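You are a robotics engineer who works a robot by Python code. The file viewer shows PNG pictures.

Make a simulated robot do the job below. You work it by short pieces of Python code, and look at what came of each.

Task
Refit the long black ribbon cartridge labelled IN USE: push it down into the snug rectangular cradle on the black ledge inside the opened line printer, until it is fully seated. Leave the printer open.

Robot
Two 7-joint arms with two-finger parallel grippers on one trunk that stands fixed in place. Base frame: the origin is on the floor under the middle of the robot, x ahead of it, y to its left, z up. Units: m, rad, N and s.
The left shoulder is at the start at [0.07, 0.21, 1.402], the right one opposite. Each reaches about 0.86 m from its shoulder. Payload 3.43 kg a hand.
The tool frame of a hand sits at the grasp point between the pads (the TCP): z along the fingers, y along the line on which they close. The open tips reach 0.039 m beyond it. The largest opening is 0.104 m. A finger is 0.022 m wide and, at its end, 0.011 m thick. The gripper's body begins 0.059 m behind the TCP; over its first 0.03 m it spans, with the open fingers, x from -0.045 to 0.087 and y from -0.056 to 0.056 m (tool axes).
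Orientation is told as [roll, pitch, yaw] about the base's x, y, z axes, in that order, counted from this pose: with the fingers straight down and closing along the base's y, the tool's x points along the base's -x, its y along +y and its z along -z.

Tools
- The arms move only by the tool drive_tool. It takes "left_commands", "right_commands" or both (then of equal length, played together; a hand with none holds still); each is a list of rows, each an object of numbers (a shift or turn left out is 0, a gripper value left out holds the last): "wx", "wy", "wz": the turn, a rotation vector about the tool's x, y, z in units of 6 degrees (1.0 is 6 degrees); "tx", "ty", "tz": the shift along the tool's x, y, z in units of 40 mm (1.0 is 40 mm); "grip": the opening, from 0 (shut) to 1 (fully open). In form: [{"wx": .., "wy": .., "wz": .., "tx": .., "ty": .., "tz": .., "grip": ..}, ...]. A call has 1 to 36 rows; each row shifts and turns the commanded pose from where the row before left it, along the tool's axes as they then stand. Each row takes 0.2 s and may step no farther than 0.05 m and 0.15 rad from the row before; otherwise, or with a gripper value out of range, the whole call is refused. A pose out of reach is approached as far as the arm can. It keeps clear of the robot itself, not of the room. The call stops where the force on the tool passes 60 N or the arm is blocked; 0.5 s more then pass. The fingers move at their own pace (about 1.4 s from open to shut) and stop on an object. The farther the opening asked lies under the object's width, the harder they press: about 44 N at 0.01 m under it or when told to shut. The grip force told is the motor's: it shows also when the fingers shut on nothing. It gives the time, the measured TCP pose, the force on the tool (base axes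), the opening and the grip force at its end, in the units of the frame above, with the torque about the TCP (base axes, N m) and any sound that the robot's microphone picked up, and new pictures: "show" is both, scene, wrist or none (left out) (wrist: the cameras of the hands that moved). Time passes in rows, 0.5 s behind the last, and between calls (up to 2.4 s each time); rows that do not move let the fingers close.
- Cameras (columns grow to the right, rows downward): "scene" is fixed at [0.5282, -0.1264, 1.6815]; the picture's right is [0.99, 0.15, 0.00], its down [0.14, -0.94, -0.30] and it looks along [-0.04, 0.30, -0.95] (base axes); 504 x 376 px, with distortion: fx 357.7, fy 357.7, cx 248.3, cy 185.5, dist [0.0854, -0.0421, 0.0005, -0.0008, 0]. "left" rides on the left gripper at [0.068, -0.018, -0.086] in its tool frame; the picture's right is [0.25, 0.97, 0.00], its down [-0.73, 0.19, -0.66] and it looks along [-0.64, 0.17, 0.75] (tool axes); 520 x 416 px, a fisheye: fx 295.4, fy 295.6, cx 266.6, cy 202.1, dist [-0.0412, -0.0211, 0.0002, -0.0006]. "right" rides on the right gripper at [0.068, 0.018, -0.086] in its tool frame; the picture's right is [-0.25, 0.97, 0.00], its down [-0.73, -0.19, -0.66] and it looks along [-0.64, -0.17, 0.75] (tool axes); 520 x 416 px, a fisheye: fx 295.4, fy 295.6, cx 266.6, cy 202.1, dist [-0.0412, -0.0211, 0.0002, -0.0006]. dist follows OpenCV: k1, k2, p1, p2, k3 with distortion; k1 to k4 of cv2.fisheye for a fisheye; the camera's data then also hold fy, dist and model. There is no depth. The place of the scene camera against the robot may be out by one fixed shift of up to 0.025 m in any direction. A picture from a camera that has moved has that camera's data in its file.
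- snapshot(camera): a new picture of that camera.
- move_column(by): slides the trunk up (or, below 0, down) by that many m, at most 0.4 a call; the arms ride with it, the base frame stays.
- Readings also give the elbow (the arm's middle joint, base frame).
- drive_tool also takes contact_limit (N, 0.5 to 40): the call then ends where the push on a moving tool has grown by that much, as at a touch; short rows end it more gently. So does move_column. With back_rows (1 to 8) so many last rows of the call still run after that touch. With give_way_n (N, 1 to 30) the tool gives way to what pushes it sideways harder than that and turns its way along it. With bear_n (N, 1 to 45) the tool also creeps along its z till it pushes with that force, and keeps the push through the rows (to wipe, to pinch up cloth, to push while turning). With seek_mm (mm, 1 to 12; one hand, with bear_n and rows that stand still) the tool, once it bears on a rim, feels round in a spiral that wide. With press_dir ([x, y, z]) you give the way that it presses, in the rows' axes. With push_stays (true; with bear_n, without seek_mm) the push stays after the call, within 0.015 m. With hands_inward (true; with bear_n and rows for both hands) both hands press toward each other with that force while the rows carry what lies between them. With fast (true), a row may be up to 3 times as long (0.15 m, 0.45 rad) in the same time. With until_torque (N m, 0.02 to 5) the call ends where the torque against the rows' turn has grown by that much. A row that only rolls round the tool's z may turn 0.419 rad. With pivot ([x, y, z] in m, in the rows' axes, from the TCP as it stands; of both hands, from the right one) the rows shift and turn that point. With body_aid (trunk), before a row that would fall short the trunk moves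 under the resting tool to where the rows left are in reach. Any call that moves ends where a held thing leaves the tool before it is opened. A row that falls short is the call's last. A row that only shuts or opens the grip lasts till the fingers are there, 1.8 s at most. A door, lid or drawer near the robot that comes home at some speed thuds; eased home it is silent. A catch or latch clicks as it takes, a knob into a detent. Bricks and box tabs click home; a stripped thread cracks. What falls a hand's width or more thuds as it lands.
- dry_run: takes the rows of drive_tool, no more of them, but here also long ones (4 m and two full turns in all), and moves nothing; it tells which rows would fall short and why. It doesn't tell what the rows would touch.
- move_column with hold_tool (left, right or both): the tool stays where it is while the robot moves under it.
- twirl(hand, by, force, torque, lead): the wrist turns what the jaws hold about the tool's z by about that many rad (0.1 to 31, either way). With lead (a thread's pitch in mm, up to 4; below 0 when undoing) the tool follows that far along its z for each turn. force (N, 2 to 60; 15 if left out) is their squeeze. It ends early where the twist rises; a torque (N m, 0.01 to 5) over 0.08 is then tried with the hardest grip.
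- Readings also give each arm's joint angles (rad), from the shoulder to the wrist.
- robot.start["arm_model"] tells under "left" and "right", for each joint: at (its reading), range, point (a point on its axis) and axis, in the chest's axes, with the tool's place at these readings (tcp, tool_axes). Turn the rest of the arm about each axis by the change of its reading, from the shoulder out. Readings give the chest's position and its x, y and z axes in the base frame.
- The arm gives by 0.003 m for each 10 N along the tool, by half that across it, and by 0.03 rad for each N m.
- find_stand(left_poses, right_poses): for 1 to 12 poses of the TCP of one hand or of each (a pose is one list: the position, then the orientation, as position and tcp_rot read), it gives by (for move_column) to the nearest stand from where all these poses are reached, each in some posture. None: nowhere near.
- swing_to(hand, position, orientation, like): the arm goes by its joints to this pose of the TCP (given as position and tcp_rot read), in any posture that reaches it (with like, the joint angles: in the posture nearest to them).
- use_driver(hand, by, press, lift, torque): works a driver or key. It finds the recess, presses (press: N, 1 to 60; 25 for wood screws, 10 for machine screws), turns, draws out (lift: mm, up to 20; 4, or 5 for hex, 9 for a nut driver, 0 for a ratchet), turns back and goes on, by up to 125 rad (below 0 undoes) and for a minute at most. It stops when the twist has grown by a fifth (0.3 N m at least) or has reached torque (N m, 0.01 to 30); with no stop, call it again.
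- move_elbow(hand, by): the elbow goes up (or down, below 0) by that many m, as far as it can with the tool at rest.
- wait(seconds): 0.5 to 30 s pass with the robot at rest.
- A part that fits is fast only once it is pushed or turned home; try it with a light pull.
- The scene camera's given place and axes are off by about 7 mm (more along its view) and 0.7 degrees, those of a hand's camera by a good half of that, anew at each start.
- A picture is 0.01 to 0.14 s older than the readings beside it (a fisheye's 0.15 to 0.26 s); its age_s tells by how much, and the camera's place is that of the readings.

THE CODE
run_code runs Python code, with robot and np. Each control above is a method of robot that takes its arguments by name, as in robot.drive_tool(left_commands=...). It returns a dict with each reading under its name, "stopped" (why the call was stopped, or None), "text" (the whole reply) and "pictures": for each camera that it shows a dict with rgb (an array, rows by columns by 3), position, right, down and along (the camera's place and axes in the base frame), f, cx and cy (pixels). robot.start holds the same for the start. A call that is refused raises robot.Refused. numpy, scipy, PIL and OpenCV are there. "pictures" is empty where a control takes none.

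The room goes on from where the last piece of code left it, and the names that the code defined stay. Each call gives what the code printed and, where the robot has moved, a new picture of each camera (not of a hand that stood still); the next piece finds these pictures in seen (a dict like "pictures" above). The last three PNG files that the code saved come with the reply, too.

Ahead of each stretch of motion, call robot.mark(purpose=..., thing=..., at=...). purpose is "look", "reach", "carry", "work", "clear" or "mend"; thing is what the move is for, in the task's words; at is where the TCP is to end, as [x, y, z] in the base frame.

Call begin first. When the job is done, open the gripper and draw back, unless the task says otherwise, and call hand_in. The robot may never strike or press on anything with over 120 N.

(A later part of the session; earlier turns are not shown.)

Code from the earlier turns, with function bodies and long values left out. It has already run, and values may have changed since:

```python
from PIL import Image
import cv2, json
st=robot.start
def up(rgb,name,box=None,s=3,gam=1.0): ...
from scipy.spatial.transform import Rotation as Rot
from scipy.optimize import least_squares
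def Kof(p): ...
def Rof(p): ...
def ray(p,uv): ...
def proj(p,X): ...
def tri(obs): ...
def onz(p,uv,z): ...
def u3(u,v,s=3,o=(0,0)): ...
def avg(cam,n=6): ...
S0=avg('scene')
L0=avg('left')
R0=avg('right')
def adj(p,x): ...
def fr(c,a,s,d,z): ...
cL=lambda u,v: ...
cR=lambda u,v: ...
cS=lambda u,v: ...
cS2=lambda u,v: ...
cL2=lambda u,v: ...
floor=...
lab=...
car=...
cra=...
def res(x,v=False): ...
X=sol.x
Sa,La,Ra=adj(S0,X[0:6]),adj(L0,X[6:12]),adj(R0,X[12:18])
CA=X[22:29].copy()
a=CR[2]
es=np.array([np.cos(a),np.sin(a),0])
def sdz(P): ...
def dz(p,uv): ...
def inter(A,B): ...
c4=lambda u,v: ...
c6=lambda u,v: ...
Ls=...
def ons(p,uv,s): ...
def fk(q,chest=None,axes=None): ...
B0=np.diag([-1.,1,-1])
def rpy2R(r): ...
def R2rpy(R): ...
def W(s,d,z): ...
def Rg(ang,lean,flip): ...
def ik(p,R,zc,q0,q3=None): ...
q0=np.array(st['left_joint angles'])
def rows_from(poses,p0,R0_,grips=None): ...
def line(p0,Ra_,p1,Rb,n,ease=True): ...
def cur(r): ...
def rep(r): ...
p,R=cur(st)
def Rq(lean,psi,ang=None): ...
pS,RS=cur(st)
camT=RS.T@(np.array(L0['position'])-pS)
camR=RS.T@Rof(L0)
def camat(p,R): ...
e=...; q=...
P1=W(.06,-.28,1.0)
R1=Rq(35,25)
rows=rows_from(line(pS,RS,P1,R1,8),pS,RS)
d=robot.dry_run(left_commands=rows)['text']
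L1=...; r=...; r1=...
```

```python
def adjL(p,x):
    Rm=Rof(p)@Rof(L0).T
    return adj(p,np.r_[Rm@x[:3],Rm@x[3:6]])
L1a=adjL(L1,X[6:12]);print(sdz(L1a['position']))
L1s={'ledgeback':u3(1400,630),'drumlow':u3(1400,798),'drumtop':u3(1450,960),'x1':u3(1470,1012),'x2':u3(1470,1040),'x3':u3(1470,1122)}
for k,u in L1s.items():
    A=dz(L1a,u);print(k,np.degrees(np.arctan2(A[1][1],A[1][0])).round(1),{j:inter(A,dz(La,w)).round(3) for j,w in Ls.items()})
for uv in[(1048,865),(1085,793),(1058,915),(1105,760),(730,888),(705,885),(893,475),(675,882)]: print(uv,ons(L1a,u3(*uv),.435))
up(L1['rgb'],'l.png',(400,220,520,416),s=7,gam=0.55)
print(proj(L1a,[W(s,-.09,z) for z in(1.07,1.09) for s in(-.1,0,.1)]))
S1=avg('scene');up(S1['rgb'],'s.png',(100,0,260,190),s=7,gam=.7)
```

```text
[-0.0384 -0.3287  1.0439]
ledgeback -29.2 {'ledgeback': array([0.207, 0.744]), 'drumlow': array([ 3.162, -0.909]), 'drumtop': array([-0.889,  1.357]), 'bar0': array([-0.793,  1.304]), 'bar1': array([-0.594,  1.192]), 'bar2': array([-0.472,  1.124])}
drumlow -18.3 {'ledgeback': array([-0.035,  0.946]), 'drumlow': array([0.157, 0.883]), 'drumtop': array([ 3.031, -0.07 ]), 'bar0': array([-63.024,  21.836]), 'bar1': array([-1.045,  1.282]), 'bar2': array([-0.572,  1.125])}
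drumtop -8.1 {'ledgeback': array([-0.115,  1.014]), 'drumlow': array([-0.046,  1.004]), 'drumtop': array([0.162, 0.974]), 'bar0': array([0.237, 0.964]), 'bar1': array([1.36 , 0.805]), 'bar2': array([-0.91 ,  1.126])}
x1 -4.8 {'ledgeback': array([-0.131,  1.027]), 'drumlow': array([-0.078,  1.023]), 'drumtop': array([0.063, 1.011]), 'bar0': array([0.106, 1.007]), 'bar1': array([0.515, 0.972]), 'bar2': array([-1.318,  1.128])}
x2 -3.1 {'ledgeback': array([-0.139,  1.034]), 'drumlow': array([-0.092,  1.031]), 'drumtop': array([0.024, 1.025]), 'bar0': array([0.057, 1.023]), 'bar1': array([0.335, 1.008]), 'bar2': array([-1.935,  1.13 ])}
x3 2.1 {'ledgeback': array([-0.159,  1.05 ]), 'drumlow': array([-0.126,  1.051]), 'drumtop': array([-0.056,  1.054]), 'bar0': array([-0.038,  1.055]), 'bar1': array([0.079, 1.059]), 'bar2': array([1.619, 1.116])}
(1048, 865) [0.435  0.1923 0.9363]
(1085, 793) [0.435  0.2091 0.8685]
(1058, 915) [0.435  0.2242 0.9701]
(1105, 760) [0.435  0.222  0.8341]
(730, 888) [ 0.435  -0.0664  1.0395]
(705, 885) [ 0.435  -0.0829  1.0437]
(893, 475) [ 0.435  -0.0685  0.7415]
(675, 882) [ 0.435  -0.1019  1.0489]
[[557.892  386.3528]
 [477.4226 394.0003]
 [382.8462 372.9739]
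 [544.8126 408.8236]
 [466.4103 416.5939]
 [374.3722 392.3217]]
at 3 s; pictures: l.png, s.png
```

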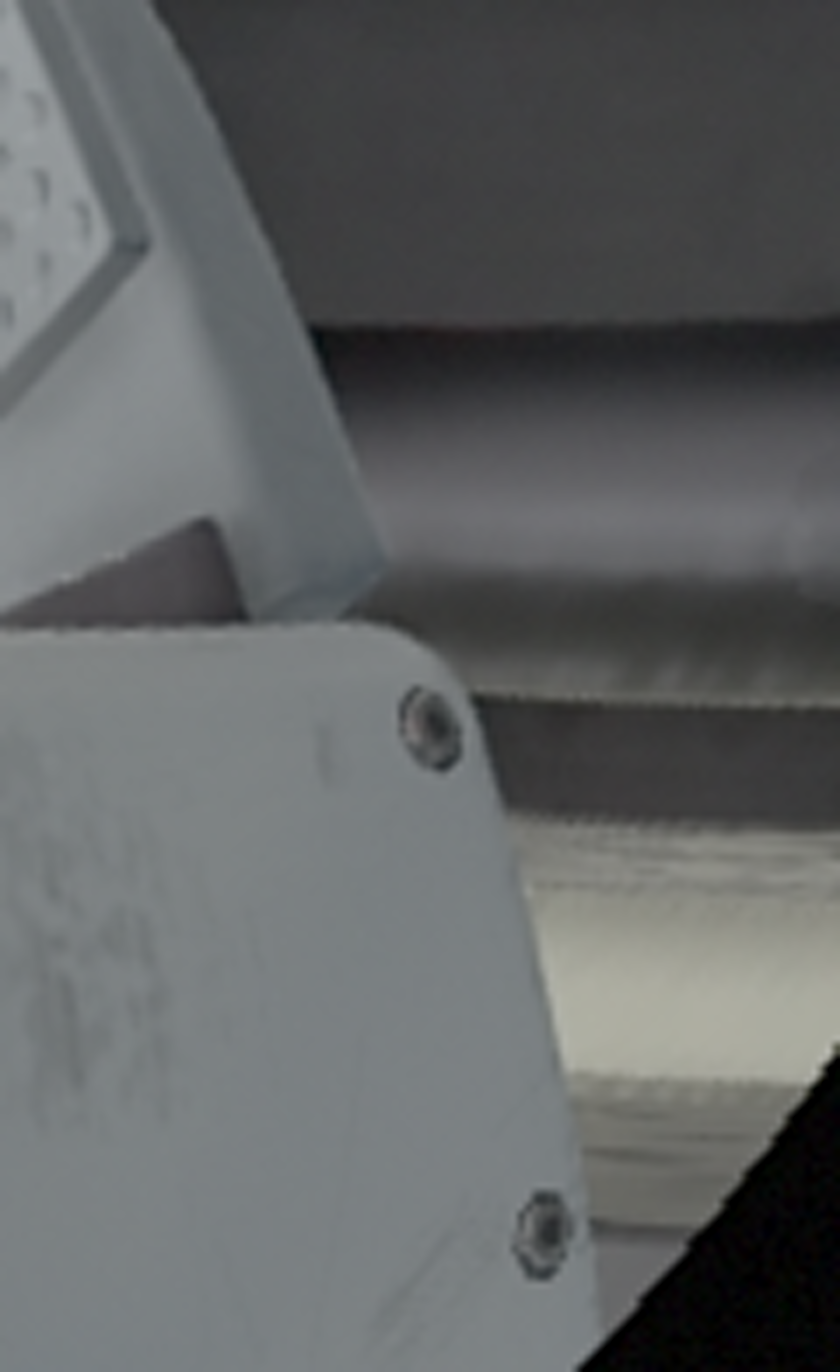

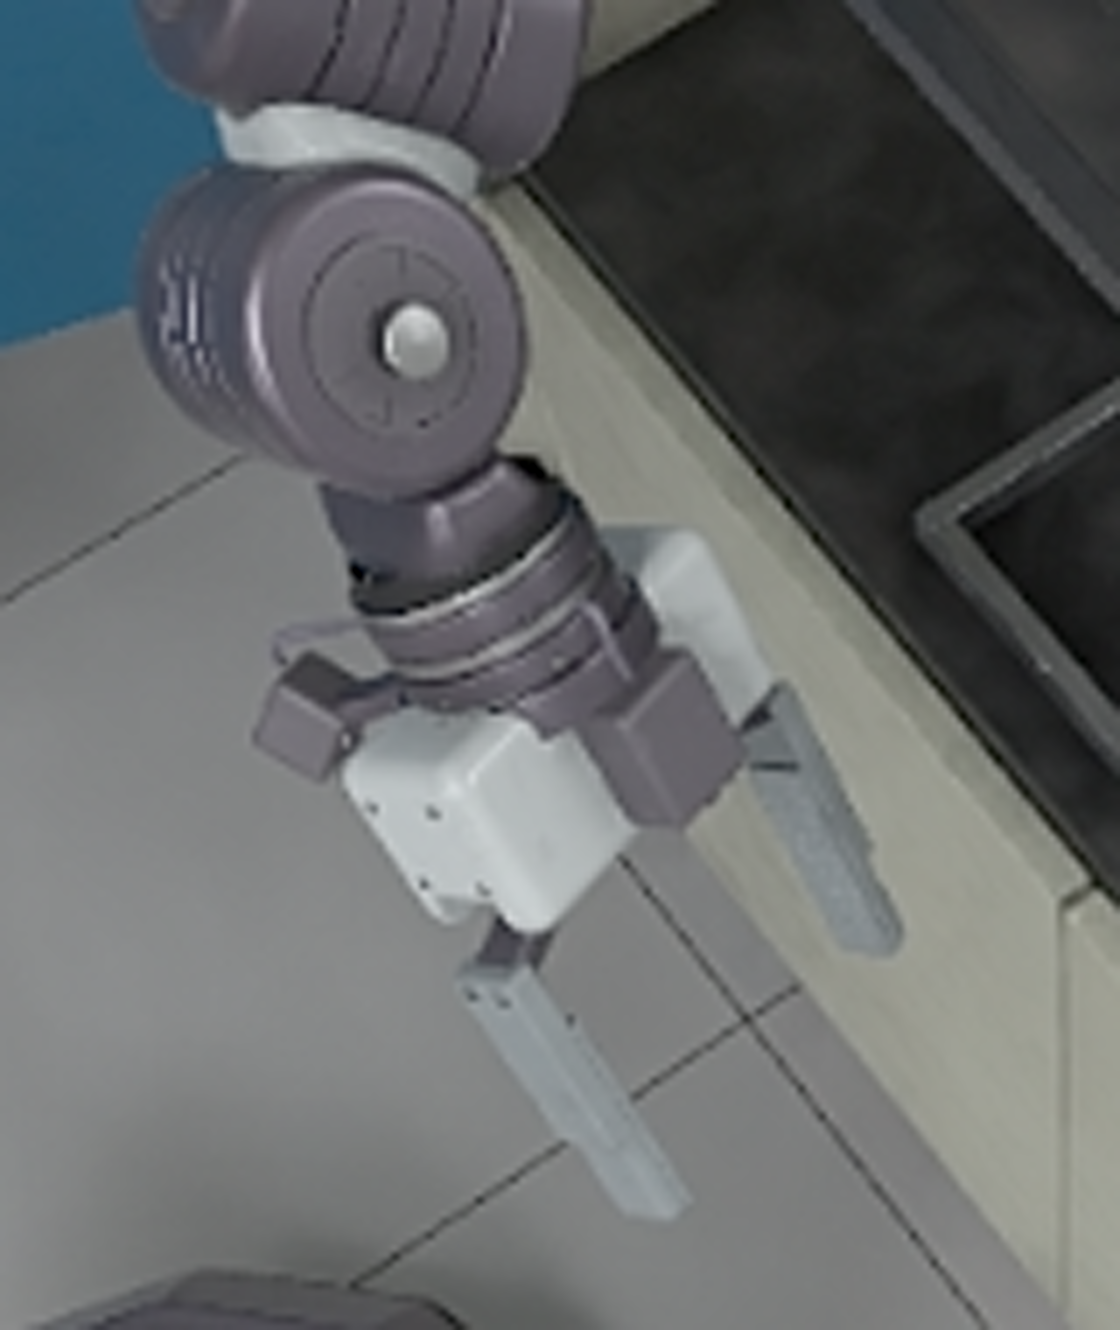

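```python
p,R=cur(r)
LEAN=50
P2=np.array([CA[0],CA[1],1.10])-.02*es
n=28;poses=[]
wts=np.minimum(1,np.minimum(np.arange(1,n+1),np.arange(n,0,-1))/3.);us=np.cumsum(wts)/wts.sum()
for u in us: poses.append((p+u*(P2-p),Rq(35+(LEAN-35)*u,25+(-180-25)*u)))
rows=rows_from(poses,p,R)
d=robot.dry_run(left_commands=rows)['text'];print(d)
if 'every row' in d:
    robot.mark(purpose='reach',thing='ribbon cartridge labelled IN USE',at=P2.tolist())
    r=robot.drive_tool(left_commands=rows);rep(r)
    L2=avg('left');r2=r;S2=avg('scene')
    up(L2['rgb'],'l.png',s=3,gam=0.7);up(S2['rgb'],'s.png',s=3,gam=0.7)
```

```text
every row is in reach
stopped None | tcp [ 0.3919 -0.3158  1.1023] rot [0.005, 0.877, 2.365] F [0.4, -0.9, 0.6] T [0.0, -0.03, -0.02] w 0.1039 0.0
 q [1.457, 0.267, -1.861, 1.655, -0.424, -0.545, -1.269] chest [0.0053, -0.002, 1.4011] el [ 0.007 -0.178  1.353] j5 [ 0.194 -0.281  1.281] j6 [ 0.236 -0.319  1.231]
at 9 s; pictures: scene, left, l.png, s.png
```

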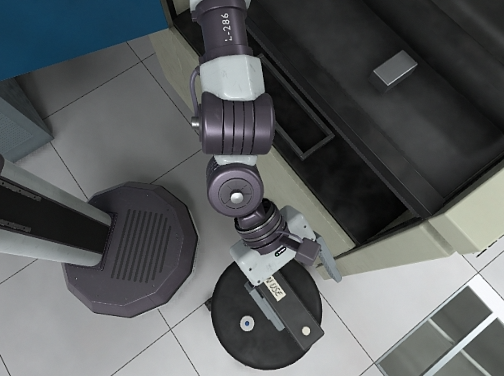

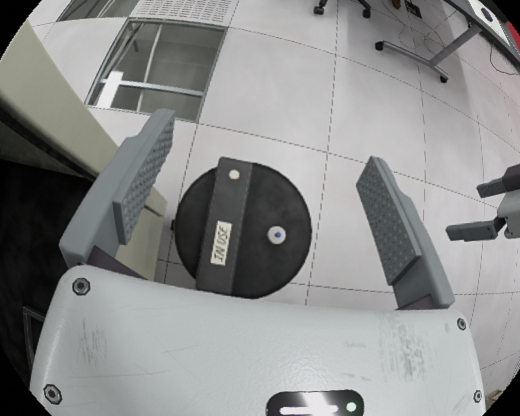

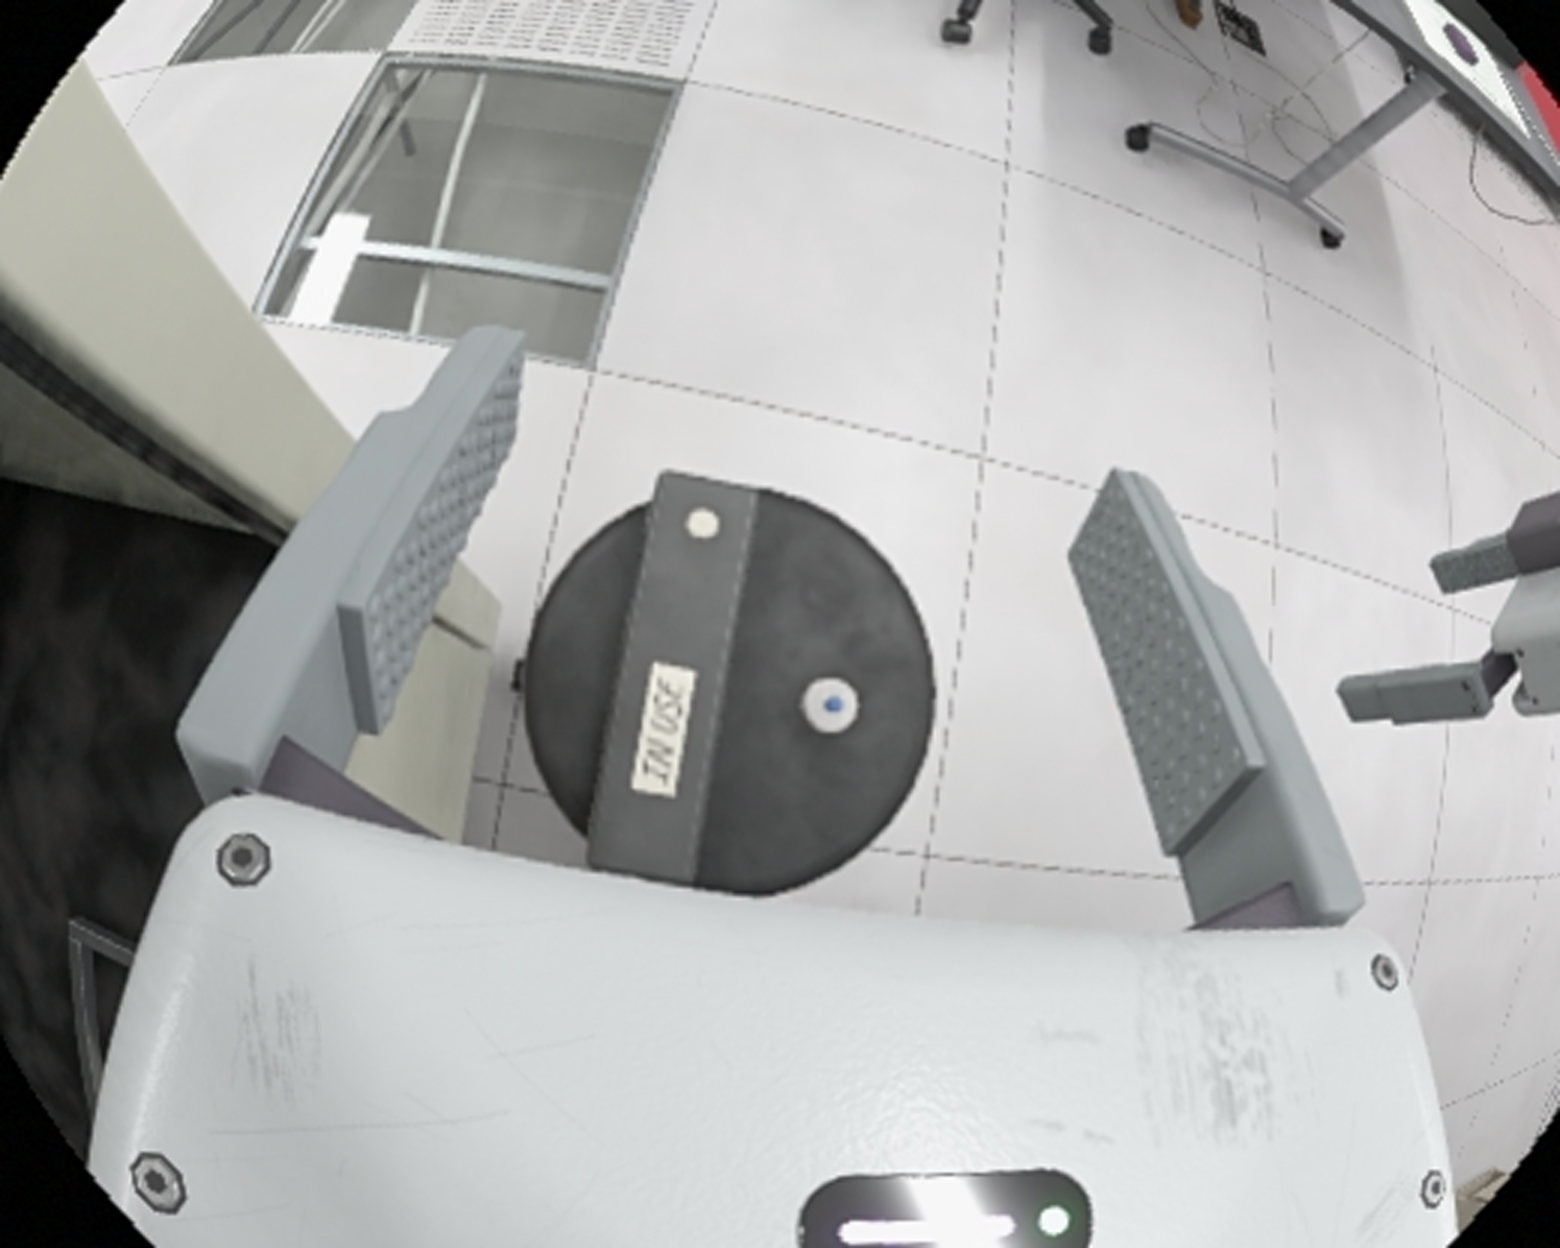

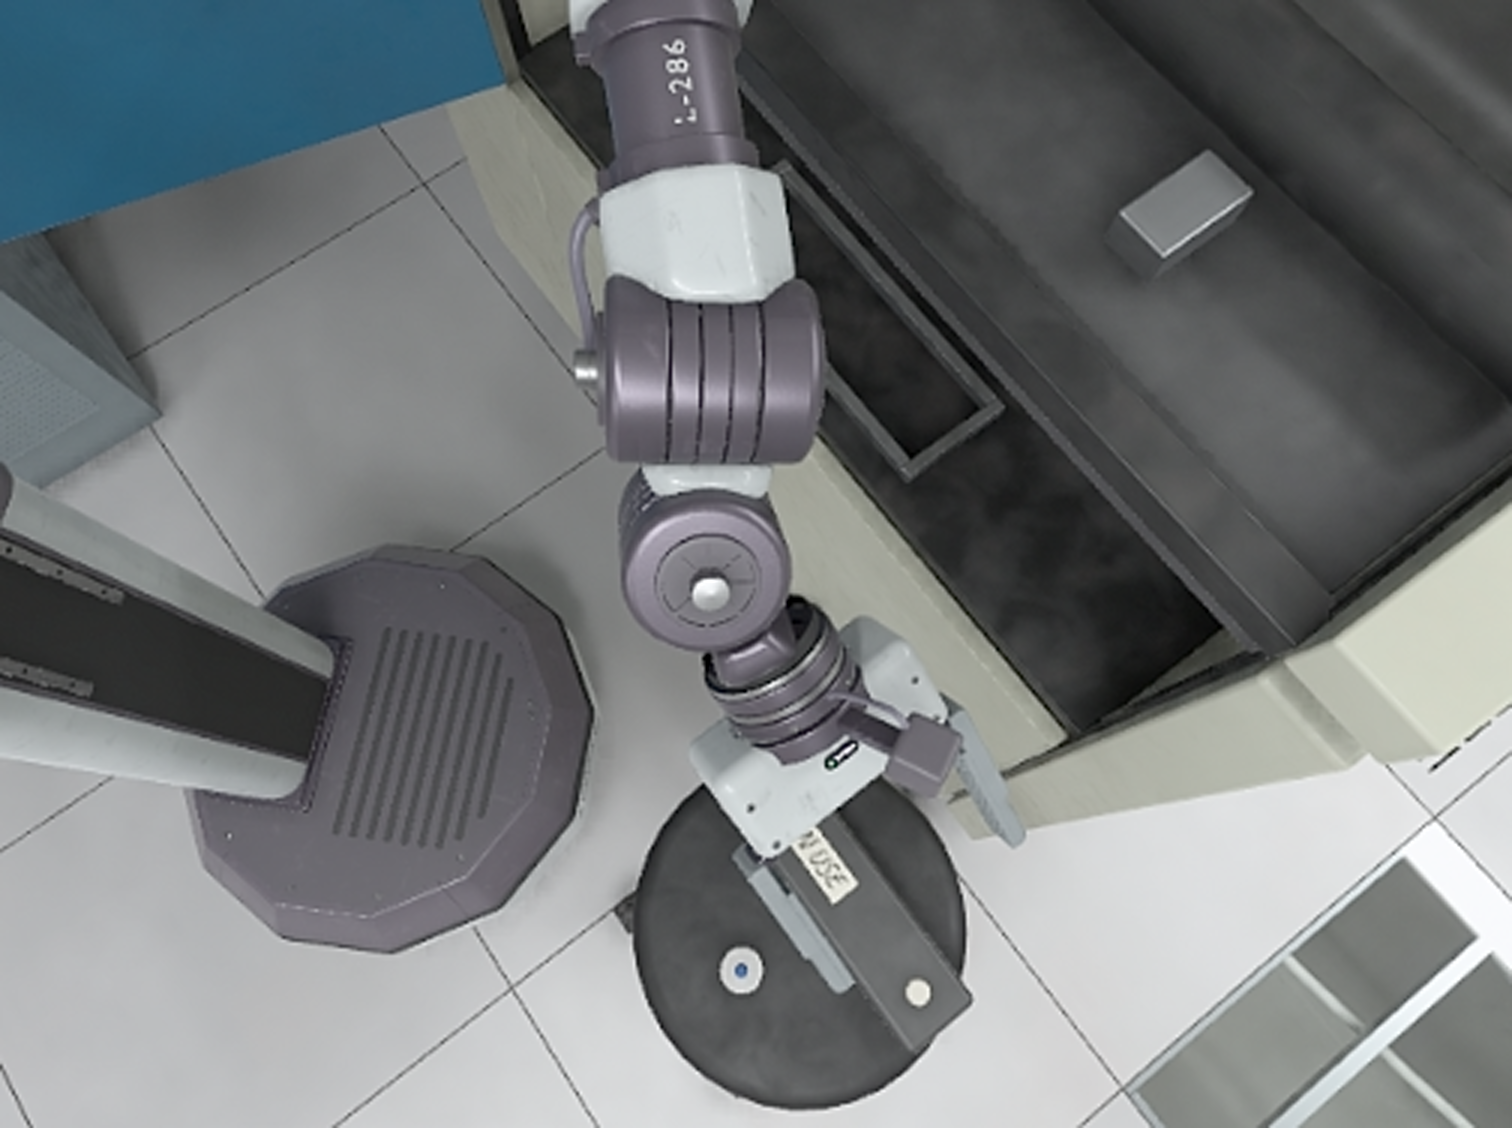

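```python
P,_=fk(r['left_joint angles'],r['chest position'],r['chest axes'])
print([sdz(x).round(3) for x in P], sdz(r['left_elbow']))
print((proj(Sa,[P[3]+u*(P[4]-P[3]) for u in(0,.2,.4,.6,.8,1)]+[P[5],P[7]])+.5)*3)
print('stool',[onz(Sa,u3(*uv),.55).round(3) for uv in[(634,930),(800,1108),(680,1055),(966,930)]],r['right_position'],r['right_elbow'])
for q3 in(-1.86,-1.6,-1.3,-1.0):
    q,e=ik(P[7],cur(r)[1],1.4,np.array(r['left_joint angles']),q3);print(q.round(2),sdz(fk(q)[0][3]))
```

```text
[array([-0.144, -0.519,  1.401]), array([-0.193, -0.469,  1.402]), array([-0.141, -0.377,  1.39 ]), array([ 0.007, -0.178,  1.353]), array([ 0.194, -0.281,  1.281]), array([ 0.236, -0.319,  1.231]), array([ 0.278, -0.319,  1.195]), array([ 0.389, -0.318,  1.103])] [ 0.0041 -0.1781  1.3554]
[[ 606.2012 -230.3405]
 [ 623.6645 -104.8883]
 [ 640.7801   18.1443]
 [ 657.4792  138.4174]
 [ 673.7516  255.9799]
 [ 689.6303  371.1633]
 [ 684.3934  545.208 ]
 [ 879.5964  853.2863]]
stool [array([ 0.419, -0.18 ,  0.55 ]), array([ 0.599, -0.308,  0.55 ]), array([ 0.482, -0.281,  0.55 ]), array([ 0.738, -0.131,  0.55 ])] [0.4087, -0.3962, 0.9502] [0.2151, -0.5096, 1.2764]
[ 1.46  0.26 -1.86  1.65 -0.43 -0.54 -1.26] [ 0.0061 -0.1787  1.3543]
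[ 1.29  0.29 -1.6   1.64 -0.56 -0.59 -1.43] [-0.0101 -0.1801  1.3055]
[ 1.1   0.28 -1.3   1.62 -0.71 -0.67 -1.62] [-0.0226 -0.1962  1.2508]
[ 0.91  0.22 -1.    1.61 -0.83 -0.77 -1.82] [-0.0283 -0.2274  1.2   ]
at 9 s; pictures: none, as the robot has not moved
```

```python
robot.mark(purpose='reach',thing='ribbon cartridge labelled IN USE',at=(np.array(r['left_position'])-[0,0,.4]).tolist())
r=robot.move_column(by=-0.4);rep(r);print(r['text'])
L3=avg('left');r3=r;S3=avg('scene');R3=avg('right')
up(L3['rgb'],'l.png',s=3,gam=0.7);up(R3['rgb'],'r.png',s=3,gam=0.6)
```

```text
stopped None | tcp [ 0.3916 -0.3158  0.7019] rot [0.004, 0.875, 2.365] F [-0.2, 0.4, 0.2] T [-0.03, -0.01, 0.0] w 0.1039 0.1
 q [1.463, 0.265, -1.866, 1.649, -0.421, -0.539, -1.265] chest [0.0052, -0.0014, 1.0024] el [ 0.007 -0.178  0.956] j5 [ 0.194 -0.28   0.883] j6 [ 0.237 -0.317  0.833]
time: 14.6
left_position: [0.5943, -0.0951, 0.7019]
left_tcp_rot: [0.004, 0.875, 2.365]
left_contact_force: [-0.2, 0.4, 0.2]
left_torque: [-0.03, -0.01, 0.0]
left_grip_width: 0.1039
left_finger_force: 0.1
left_joint angles: [1.463, 0.265, -1.866, 1.649, -0.421, -0.539, -1.265]
left_elbow: [0.4169, 0.2765, 0.9541]
right_position: [0.4083, -0.397, 0.5499]
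right_tcp_rot: [0.0, 0.004, 0.001]
right_contact_force: [0.1, -0.5, 0.4]
right_torque: [0.05, 0.01, 0.02]
right_grip_width: 0.1041
right_finger_force: 0.1
right_joint angles: [0.801, 1.073, -1.11, 1.674, -1.361, -0.363, 2.049]
right_elbow: [0.2169, -0.5077, 0.8741]
trunk travel left (down, up): [-0.496, 0.444]
chest position: [0.0052, -0.0014, 1.0024]
chest axes: [[1.0, 0.0, -0.0039], [0.0, 1.0, 0.0016], [0.0039, -0.0016, 1.0]]
at 15 s; pictures: scene, right, left, l.png, r.png
```

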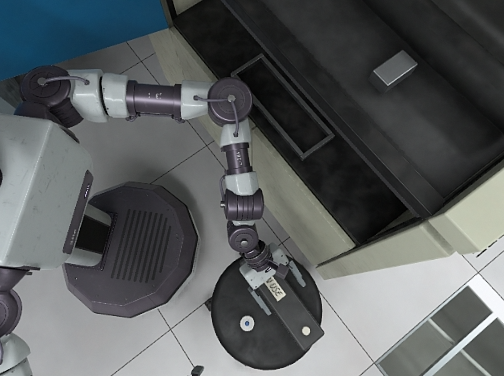

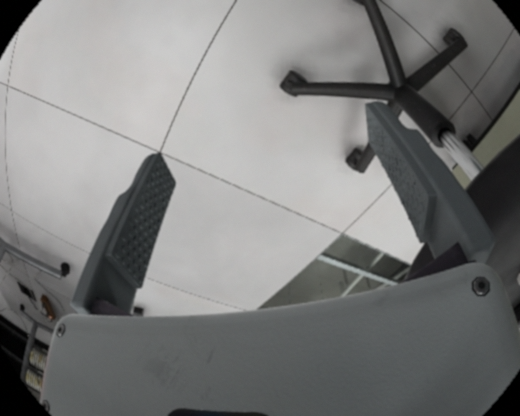

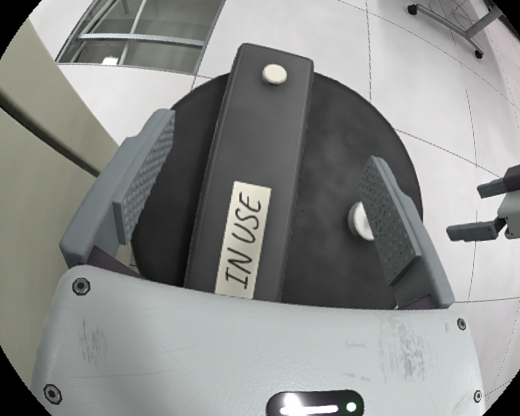

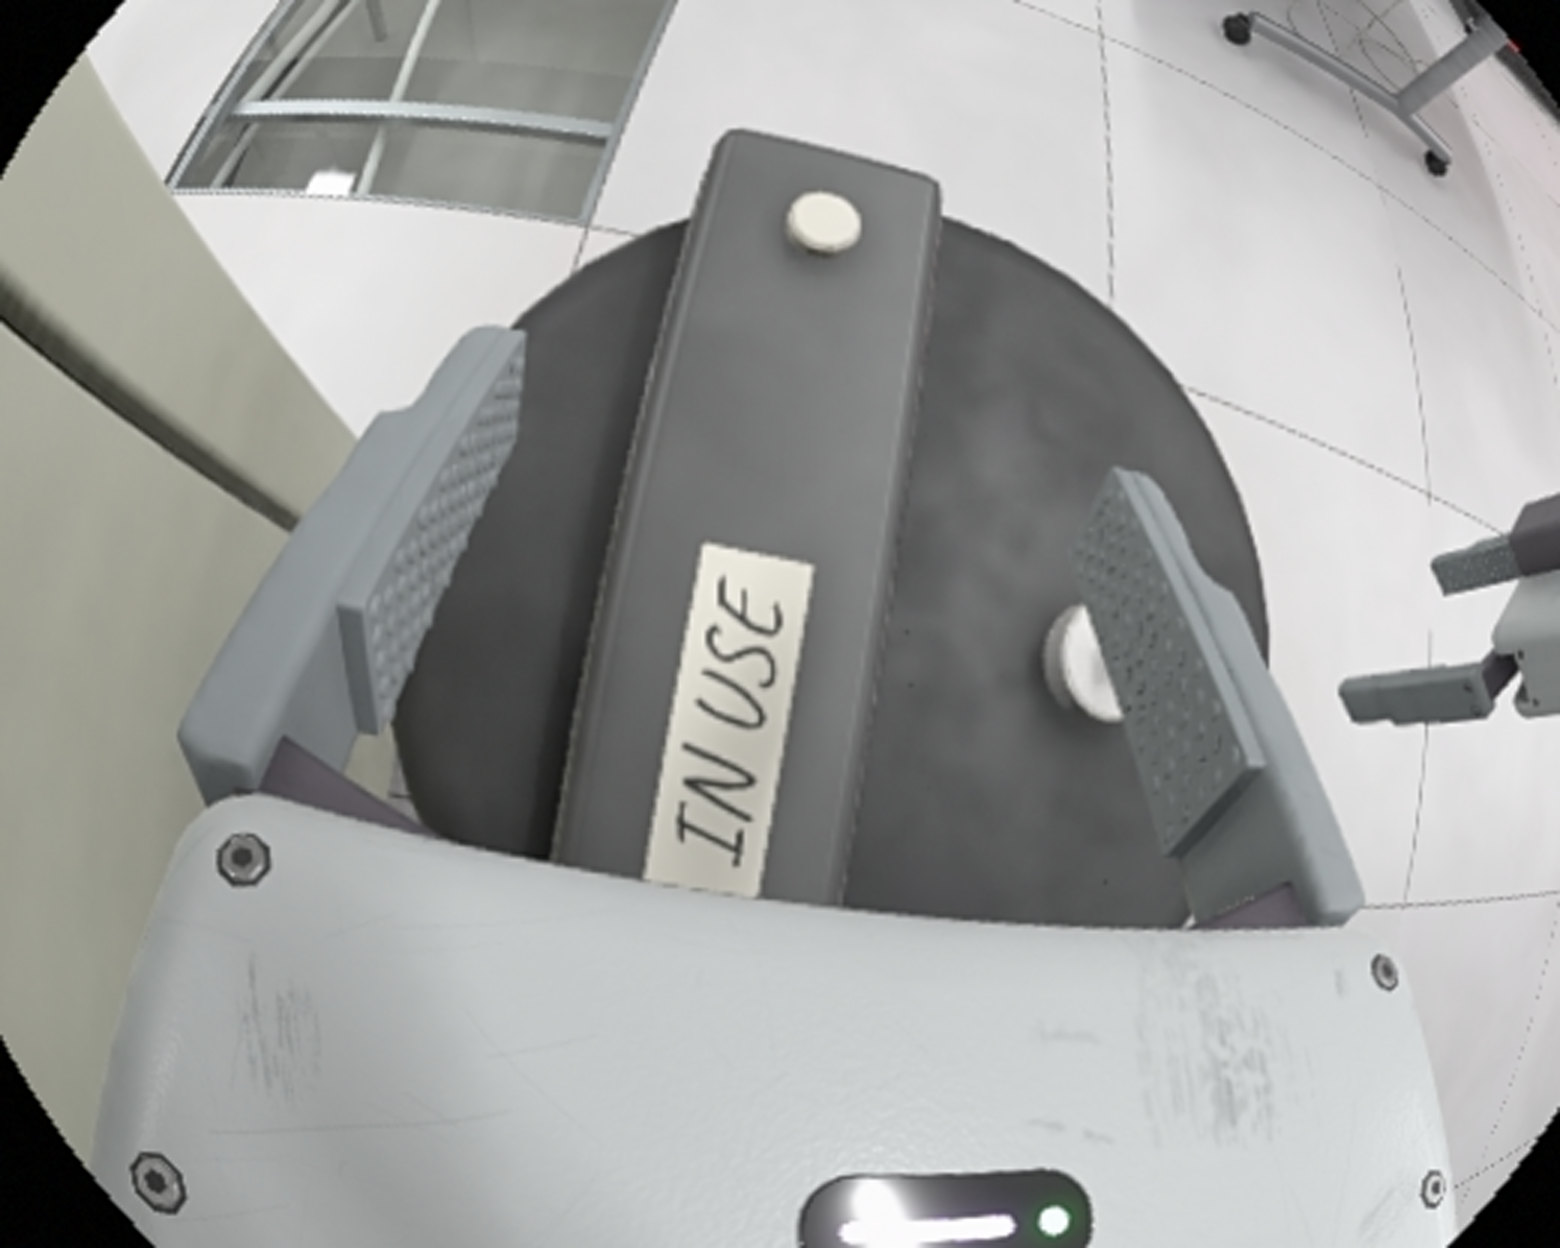

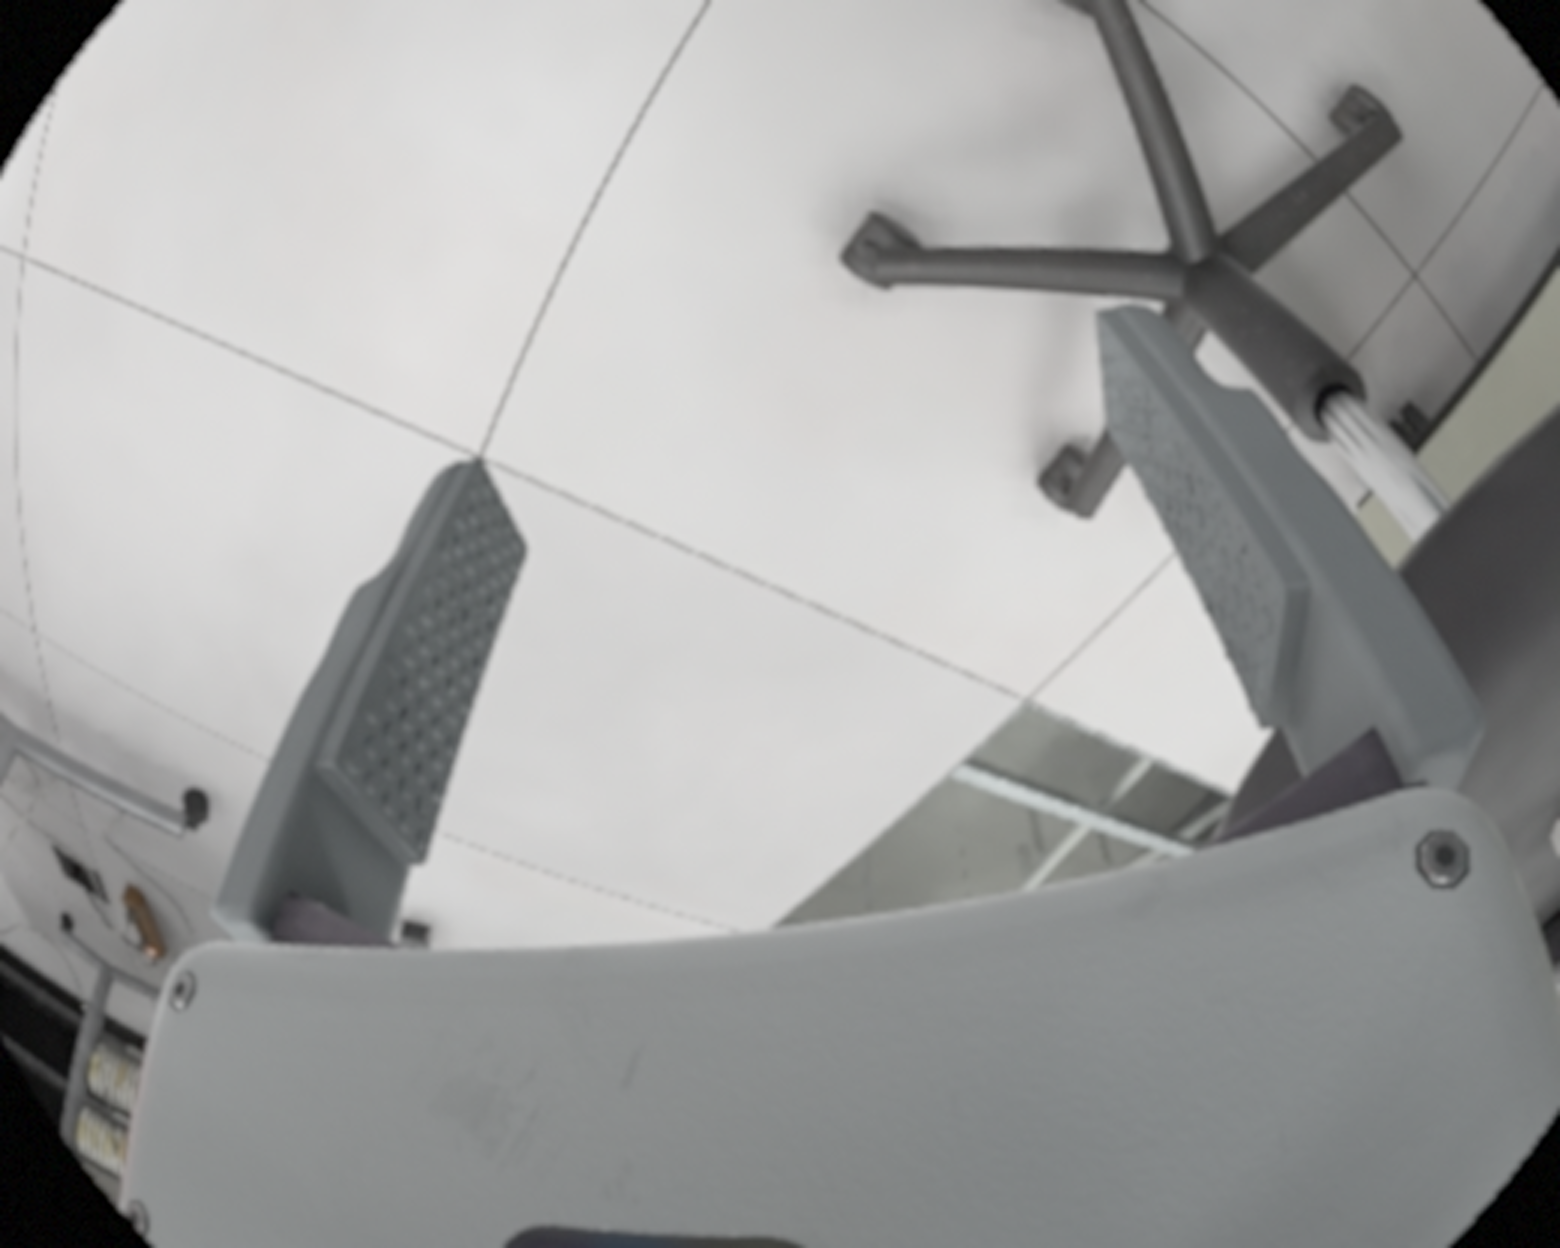

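```python
floor+=[(3,u3(671,280),2,0),(3,u3(435,131),2,-1)]
floor+=[(4,u3(*uv),i,j) for uv,i,j in[((593,370),1,0),((982,458),1,-1),((686,81),2,0),((1007,163),2,-1),((1267,273),2,-2),((1277,547),1,-2),((928,856),0,-1),((503,783),0,0),((385,52),2,1)]]
floor+=[(5,u3(*uv),i,j) for uv,i,j in[((586,226),1,0),((1430,515),1,-2),((1405,905),0,-2),((1101,36),2,-1),((1381,188),2,-2)]]
floor+=[(6,u3(*uv),i,j) for uv,i,j in[((481,457),1,-1),((23,256),1,-2),((1415,275),0,0),((1028,699),1,0)]]
lab+=[(3,u3(789,61),-1,1),(3,u3(753,33),-1,-1),(3,u3(688,106),1,-1),(3,u3(723,131),1,1),(4,u3(654,661),1,1),(4,u3(697,669),1,-1),(4,u3(631,792),-1,1),(4,u3(675,798),-1,-1),(5,u3(703,542),1,1),(5,u3(815,564),1,-1),(5,u3(758,899),-1,-1)]
car+=[(3,u3(598,182),1,-1,0),(3,u3(668,229),1,1,0),(4,u3(661,469),1,1,0),(4,u3(759,487),1,-1,0),(5,u3(724,124),1,1,0),(5,u3(942,180),1,-1,0)]
cra+=[(3,u3(1228,400),1,-1,'o',0),(3,u3(1327,527),1,1,'o',0),(3,u3(1255,409),1,-1,'i',0),(3,u3(1335,510),1,1,'i',0),(3,u3(1335,487),1,1,'i',1),(3,u3(1232,376),1,-1,'o',1),(4,u3(68,919),1,1,'o',0)]
def cams(x):
    C=[adj(S0,x[0:6]),adjL(L0,x[6:12]),adj(R0,x[12:18]),adjL(L1,x[6:12]),adjL(L2,x[6:12]),adjL(L3,x[6:12]),adj(R3,x[12:18])]
    for j,i in enumerate((1,3,4,5,6)): C[i]=adj(C[i],x[41+6*j:47+6*j])
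    return C
p3,R3t=cur(r3)
def res(x):
    C=cams(x)
    g=x[18:22];k=x[22:29];lb=x[29:33];c=x[33:41];r=[]
    for i,uv,a_,b in floor: r+=list((proj(C[i],fr(g,g[2],a_*g[3],b*g[3],0))[0]-uv)/.5)
    for i,uv,a_,b in lab: r+=list((proj(C[i],fr(k,k[2],lb[0]+a_*lb[2]/2,lb[1]+b*lb[3]/2,k[3]))[0]-uv)/.4)
    for i,uv,a_,b,h in car: r+=list((proj(C[i],fr(k,k[2],a_*k[4]/2,b*k[5]/2,k[3]-.001-h*k[6]))[0]-uv)/.6)
    for i,uv,a_,b,t,h in cra:
        w=c[6]*(t=='o'); r+=list((proj(C[i],fr(c,c[2],a_*(c[4]/2+w),b*(c[5]/2+w),c[3]-h*c[7]))[0]-uv)/.6)
    tip=np.array(st['left_position'])+[0,-0.052-0.008,-0.039]
    r+=list((proj(C[0],tip)[0]-u3(645,768,8,(120,0)))/1.2)
    for rr,uvs in((r1,[u3(668,1215,7,(100,0)),u3(868,952,7,(100,0))]),(r2,[u3(1017,842),u3(845,989)])):
        pp,RR=cur(rr)
        for sg,uv in zip((-1,1),uvs): r+=list((proj(C[0],pp+RR@[0,sg*.056,.039])[0]-uv)/1.5)
    r+=list(x[0:3]/.015)+list(x[3:6]/.008)+list(x[6:9]/.003)+list(x[9:12]/.005)+list(x[12:15]/.003)+list(x[15:18]/.005)
    r+=list((x[41:].reshape(-1,6)/[.0007,.0007,.0007,.002,.002,.002]).ravel())
    return np.array(r)
sol=least_squares(res,np.r_[X[:41],np.zeros(30)],loss='soft_l1',x_scale=.01);X=sol.x
cov=np.linalg.inv(sol.jac.T@sol.jac);sd=np.sqrt(np.diag(cov))
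for n,i,j in[('S',0,6),('L',6,12),('R',12,18),('grid',18,22),('cart',22,29),('lab',29,33),('cradle',33,41)]: print(n,X[i:j],sd[i:j])
print(X[41:].reshape(-1,6));print(np.round(res(X),1))
C=cams(X)
for uv,y in[((524,333),-.052),((519,428),-.052),((1114,467),.052),((1067,553),.052),((362,610),-.052),((378,733),-.052),((1250,767),.052),((1165,855),.052)]:
    o,d=ray(adjL(L3,X[6:12]),u3(*uv));o=R3t.T@(o-p3);d=R3t.T@d;print(uv,o+d*(y-o[1])/d[1])
```

```text
S [-0.0011  0.0083 -0.0159 -0.0163  0.0079 -0.0022] [0.002  0.0023 0.0025 0.0022 0.0018 0.0024]
L [-0.0076 -0.0034  0.0084 -0.0022  0.0007 -0.0048] [0.0011 0.0008 0.0016 0.0015 0.0015 0.0024]
R [-0.0035  0.0045  0.0012  0.004  -0.0005 -0.0005] [0.0017 0.0029 0.0017 0.0024 0.0016 0.0024]
grid [ 0.6318  0.1239 -0.7852  0.609 ] [0.0017 0.0019 0.0022 0.0011]
cart [ 0.6078 -0.1118 -0.782   0.5918  0.2925  0.0744  0.0268] [0.0012 0.0013 0.0031 0.0016 0.0015 0.0007 0.0023]
lab [-0.039  -0.0002  0.0916  0.0308] [0.0007 0.0005 0.0006 0.0004]
cradle [ 0.5352  0.4037 -0.7826  0.7575  0.3074  0.0896  0.0122  0.0162] [0.0012 0.0012 0.0032 0.002  0.0015 0.0009 0.0005 0.0009]
[[-0.0001  0.0002  0.0004 -0.0003  0.0003 -0.    ]
 [-0.     -0.0001 -0.0003 -0.0001 -0.0008 -0.0001]
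 [-0.0008 -0.0001 -0.0003 -0.0007  0.0012 -0.0003]
 [ 0.0011  0.0005  0.0003  0.0005 -0.0024  0.0002]
 [ 0.     -0.      0.0001 -0.0002 -0.0003  0.0002]]
[ -1.5  -0.2  -0.1   0.1   0.5  -1.4  -0.2  -0.2  -0.4   1.    0.6  -0.9
   1.6   0.4  -0.3  -0.2  -0.8   0.6   0.9  -2.7  -1.1  -0.7  -0.1   0.3
   0.5  -0.8   0.4  -0.   -2.7   0.3   0.3   0.5  -0.2   1.5   0.3   0.6
   0.8  -0.1   0.7   0.4   0.6  -0.3   0.7   1.   -1.7  -0.7  -1.1  -0.8
  -0.8  -0.6   0.2   0.6  -0.1  -0.8   1.8   0.8  -0.9 -13.2  -1.2   0.6
   0.7  -0.5  -0.1  -0.2   0.   -0.2  -0.3   0.3   0.4   0.1  -0.1   0.2
   0.6   0.4  -0.4   0.2  -0.3   0.4   0.2   1.   -0.7   1.   -0.9  -0.3
   0.7   0.4   0.8  -0.2  -1.3  -1.   -0.3   0.6   0.3  -0.4  -0.2  -0.8
   1.2  -1.4  -0.6  -0.5   0.8   0.1   0.3  -0.9   0.1   0.8  -0.4   0.9
   0.6  -2.3  -0.4  -0.8  -0.5  -1.2  -0.2  -0.4   0.1   2.8   0.4   0.5
   0.2  -0.3  -0.2   0.6   0.1  -0.5  -0.4  -1.5  -0.5  -0.5  -0.2   1.1
  -0.5   0.5  -0.2   0.5   0.2  -0.5   1.8   1.2   2.7   0.7  -0.8   0.9
   0.2   1.3   0.3   0.6   0.4   1.9   0.3   0.5  -0.   -0.2  -0.3  -0.4
  -0.2   0.    0.3   0.3   1.1  -0.2   0.4  -0.3  -0.4   0.1  -0.7  -0.3
  -0.9  -0.5   0.1   0.7   0.3  -0.4   1.3   0.4   0.8  -0.2  -0.6  -0.3
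   1.2   0.9  -1.5  -1.6   0.3   0.2   0.5   0.3  -0.2  -0.    0.4   0.7
  -0.2   0.   -1.9  -0.7   2.7   0.4  -1.    0.3  -0.2  -0.1  -0.9  -0.1
  -0.    0.4   0.6  -0.2  -0.4  -0.8   0.8  -0.   -1.6  -0.9  -0.5  -2.8
  -0.1   0.6  -1.1  -2.    1.   -0.3  -2.5  -1.1   2.8  -0.4   0.1  -1.
  -1.2   1.5   0.4   0.8  -0.1  -0.1  -0.2   0.3   0.5  -0.2   0.2  -0.
  -0.   -0.2  -0.5  -0.   -0.4  -0.   -1.1  -0.2  -0.4  -0.3   0.6  -0.1
   1.5   0.7   0.4   0.2  -1.2   0.1   0.   -0.    0.2  -0.1  -0.2   0.1]
(524, 333) [ 0.0091 -0.052   0.0386]
(519, 428) [-0.0121 -0.052   0.0421]
(1114, 467) [0.0127 0.052  0.032 ]
(1067, 553) [-0.0079  0.052   0.0328]
(362, 610) [ 0.0085 -0.052  -0.0313]
(378, 733) [-0.0119 -0.052  -0.0316]
(1250, 767) [ 0.0126  0.052  -0.0354]
(1165, 855) [-0.0078  0.052  -0.0346]
at 15 s; pictures: none, as the robot has not moved
```

```python
floor=[f for f in floor if not(f[0]==5 and f[2:]==(1,-2))]
res0=res
pads=[((524,333),1,-1,0),((519,428),-1,-1,0),((1114,467),1,1,0),((1067,553),-1,1,0),((362,610),1,-1,1),((378,733),-1,-1,1),((1250,767),1,1,1),((1165,855),-1,1,1)]
def res(x):
    r=list(res0(x[:71]));cm=adjL(L3,x[6:12])
    for uv,i,j,k in pads: r+=list((proj(cm,p3+R3t@[i*x[71],j*.052,x[72+k]])[0]-u3(*uv))/1.)
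    return np.array(r+[(x[71]-.0105)/.001,(x[72]-.038)/.001])
sol=least_squares(res,np.r_[X[:71],.0105,.038,-.033],loss='soft_l1',x_scale=.01);X=sol.x
for n,i,j in[('S',0,6),('L',6,12),('R',12,18),('grid',18,22),('cart',22,29),('lab',29,33),('cradle',33,41),('pad',71,74)]: print(n,X[i:j])
print(res(X)[-18:].round(1))
C=cams(X);CA=X[22:29].copy();CRn=X[33:41].copy();Sa=C[0]
def rect(cam,rgb,c,ang,z,sr=(-.19,.19),dr=(-.08,.08),k=4000,gam=.6,boxes=()):
    ss=np.arange(sr[0],sr[1],1/k);dd=np.arange(dr[1],dr[0],-1/k);Sg,Dg=np.meshgrid(ss,dd)
    Pw=np.c_[c[0]+Sg.ravel()*np.cos(ang)-Dg.ravel()*np.sin(ang),c[1]+Sg.ravel()*np.sin(ang)+Dg.ravel()*np.cos(ang),np.full(Sg.size,z)]
    uv=proj(cam,Pw).astype(np.float32).reshape(*Sg.shape,2)
    im=cv2.remap(np.asarray(rgb,np.float32),uv[...,0],uv[...,1],cv2.INTER_CUBIC)
    im=(255*(np.clip(im,0,255)/255)**gam).astype(np.uint8)
    for (l,w) in boxes:
        for i in(-1,1):
            for t in np.linspace(-1,1,25): cv2.circle(im,(int(round((t*l/2-sr[0])*k)),int(round((dr[1]-i*w/2)*k))),1,(255,0,0),-1)
            for t in np.linspace(-1,1,9): cv2.circle(im,(int(round((i*l/2-sr[0])*k)),int(round((dr[1]-t*w/2)*k))),1,(255,0,0),-1)
    return im
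Image.fromarray(np.vstack([rect(C[i],C[i]['rgb'],CA,CA[2],CA[3],dr=(-.06,.06),boxes=[(CA[4],CA[5])]) for i in(5,4,2)])).save('a.png')
bx=[(CRn[4],CRn[5]),(CRn[4]+2*CRn[6],CRn[5]+2*CRn[6])]
Image.fromarray(np.vstack([rect(C[i],C[i]['rgb'],CRn,CRn[2],CRn[3],dr=(-.075,.07),boxes=bx) for i in(0,1,3)])).save('b.png')
```

```text
S [-0.0003  0.0091 -0.0187 -0.0171  0.0078 -0.0011]
L [-0.0064 -0.0047  0.0061 -0.0023  0.0009 -0.0037]
R [-0.002   0.0043  0.0001  0.0041 -0.0003  0.0006]
grid [ 0.6322  0.1229 -0.784   0.6079]
cart [ 0.6084 -0.1118 -0.7809  0.591   0.2917  0.0742  0.0266]
lab [-0.0387 -0.0002  0.0914  0.0306]
cradle [ 0.5355  0.4022 -0.7816  0.7566  0.3065  0.0892  0.0122  0.0161]
pad [ 0.01    0.0374 -0.0316]
[ 0.9 -0.6 -0.9  1.7 -0.9 -0.1  0.1 -0.6 -0.2 -0.   0.2  0.1 -1.2 -0.1
  0.5  0.2 -0.5 -0.6]
at 15 s; pictures: a.png, b.png
```

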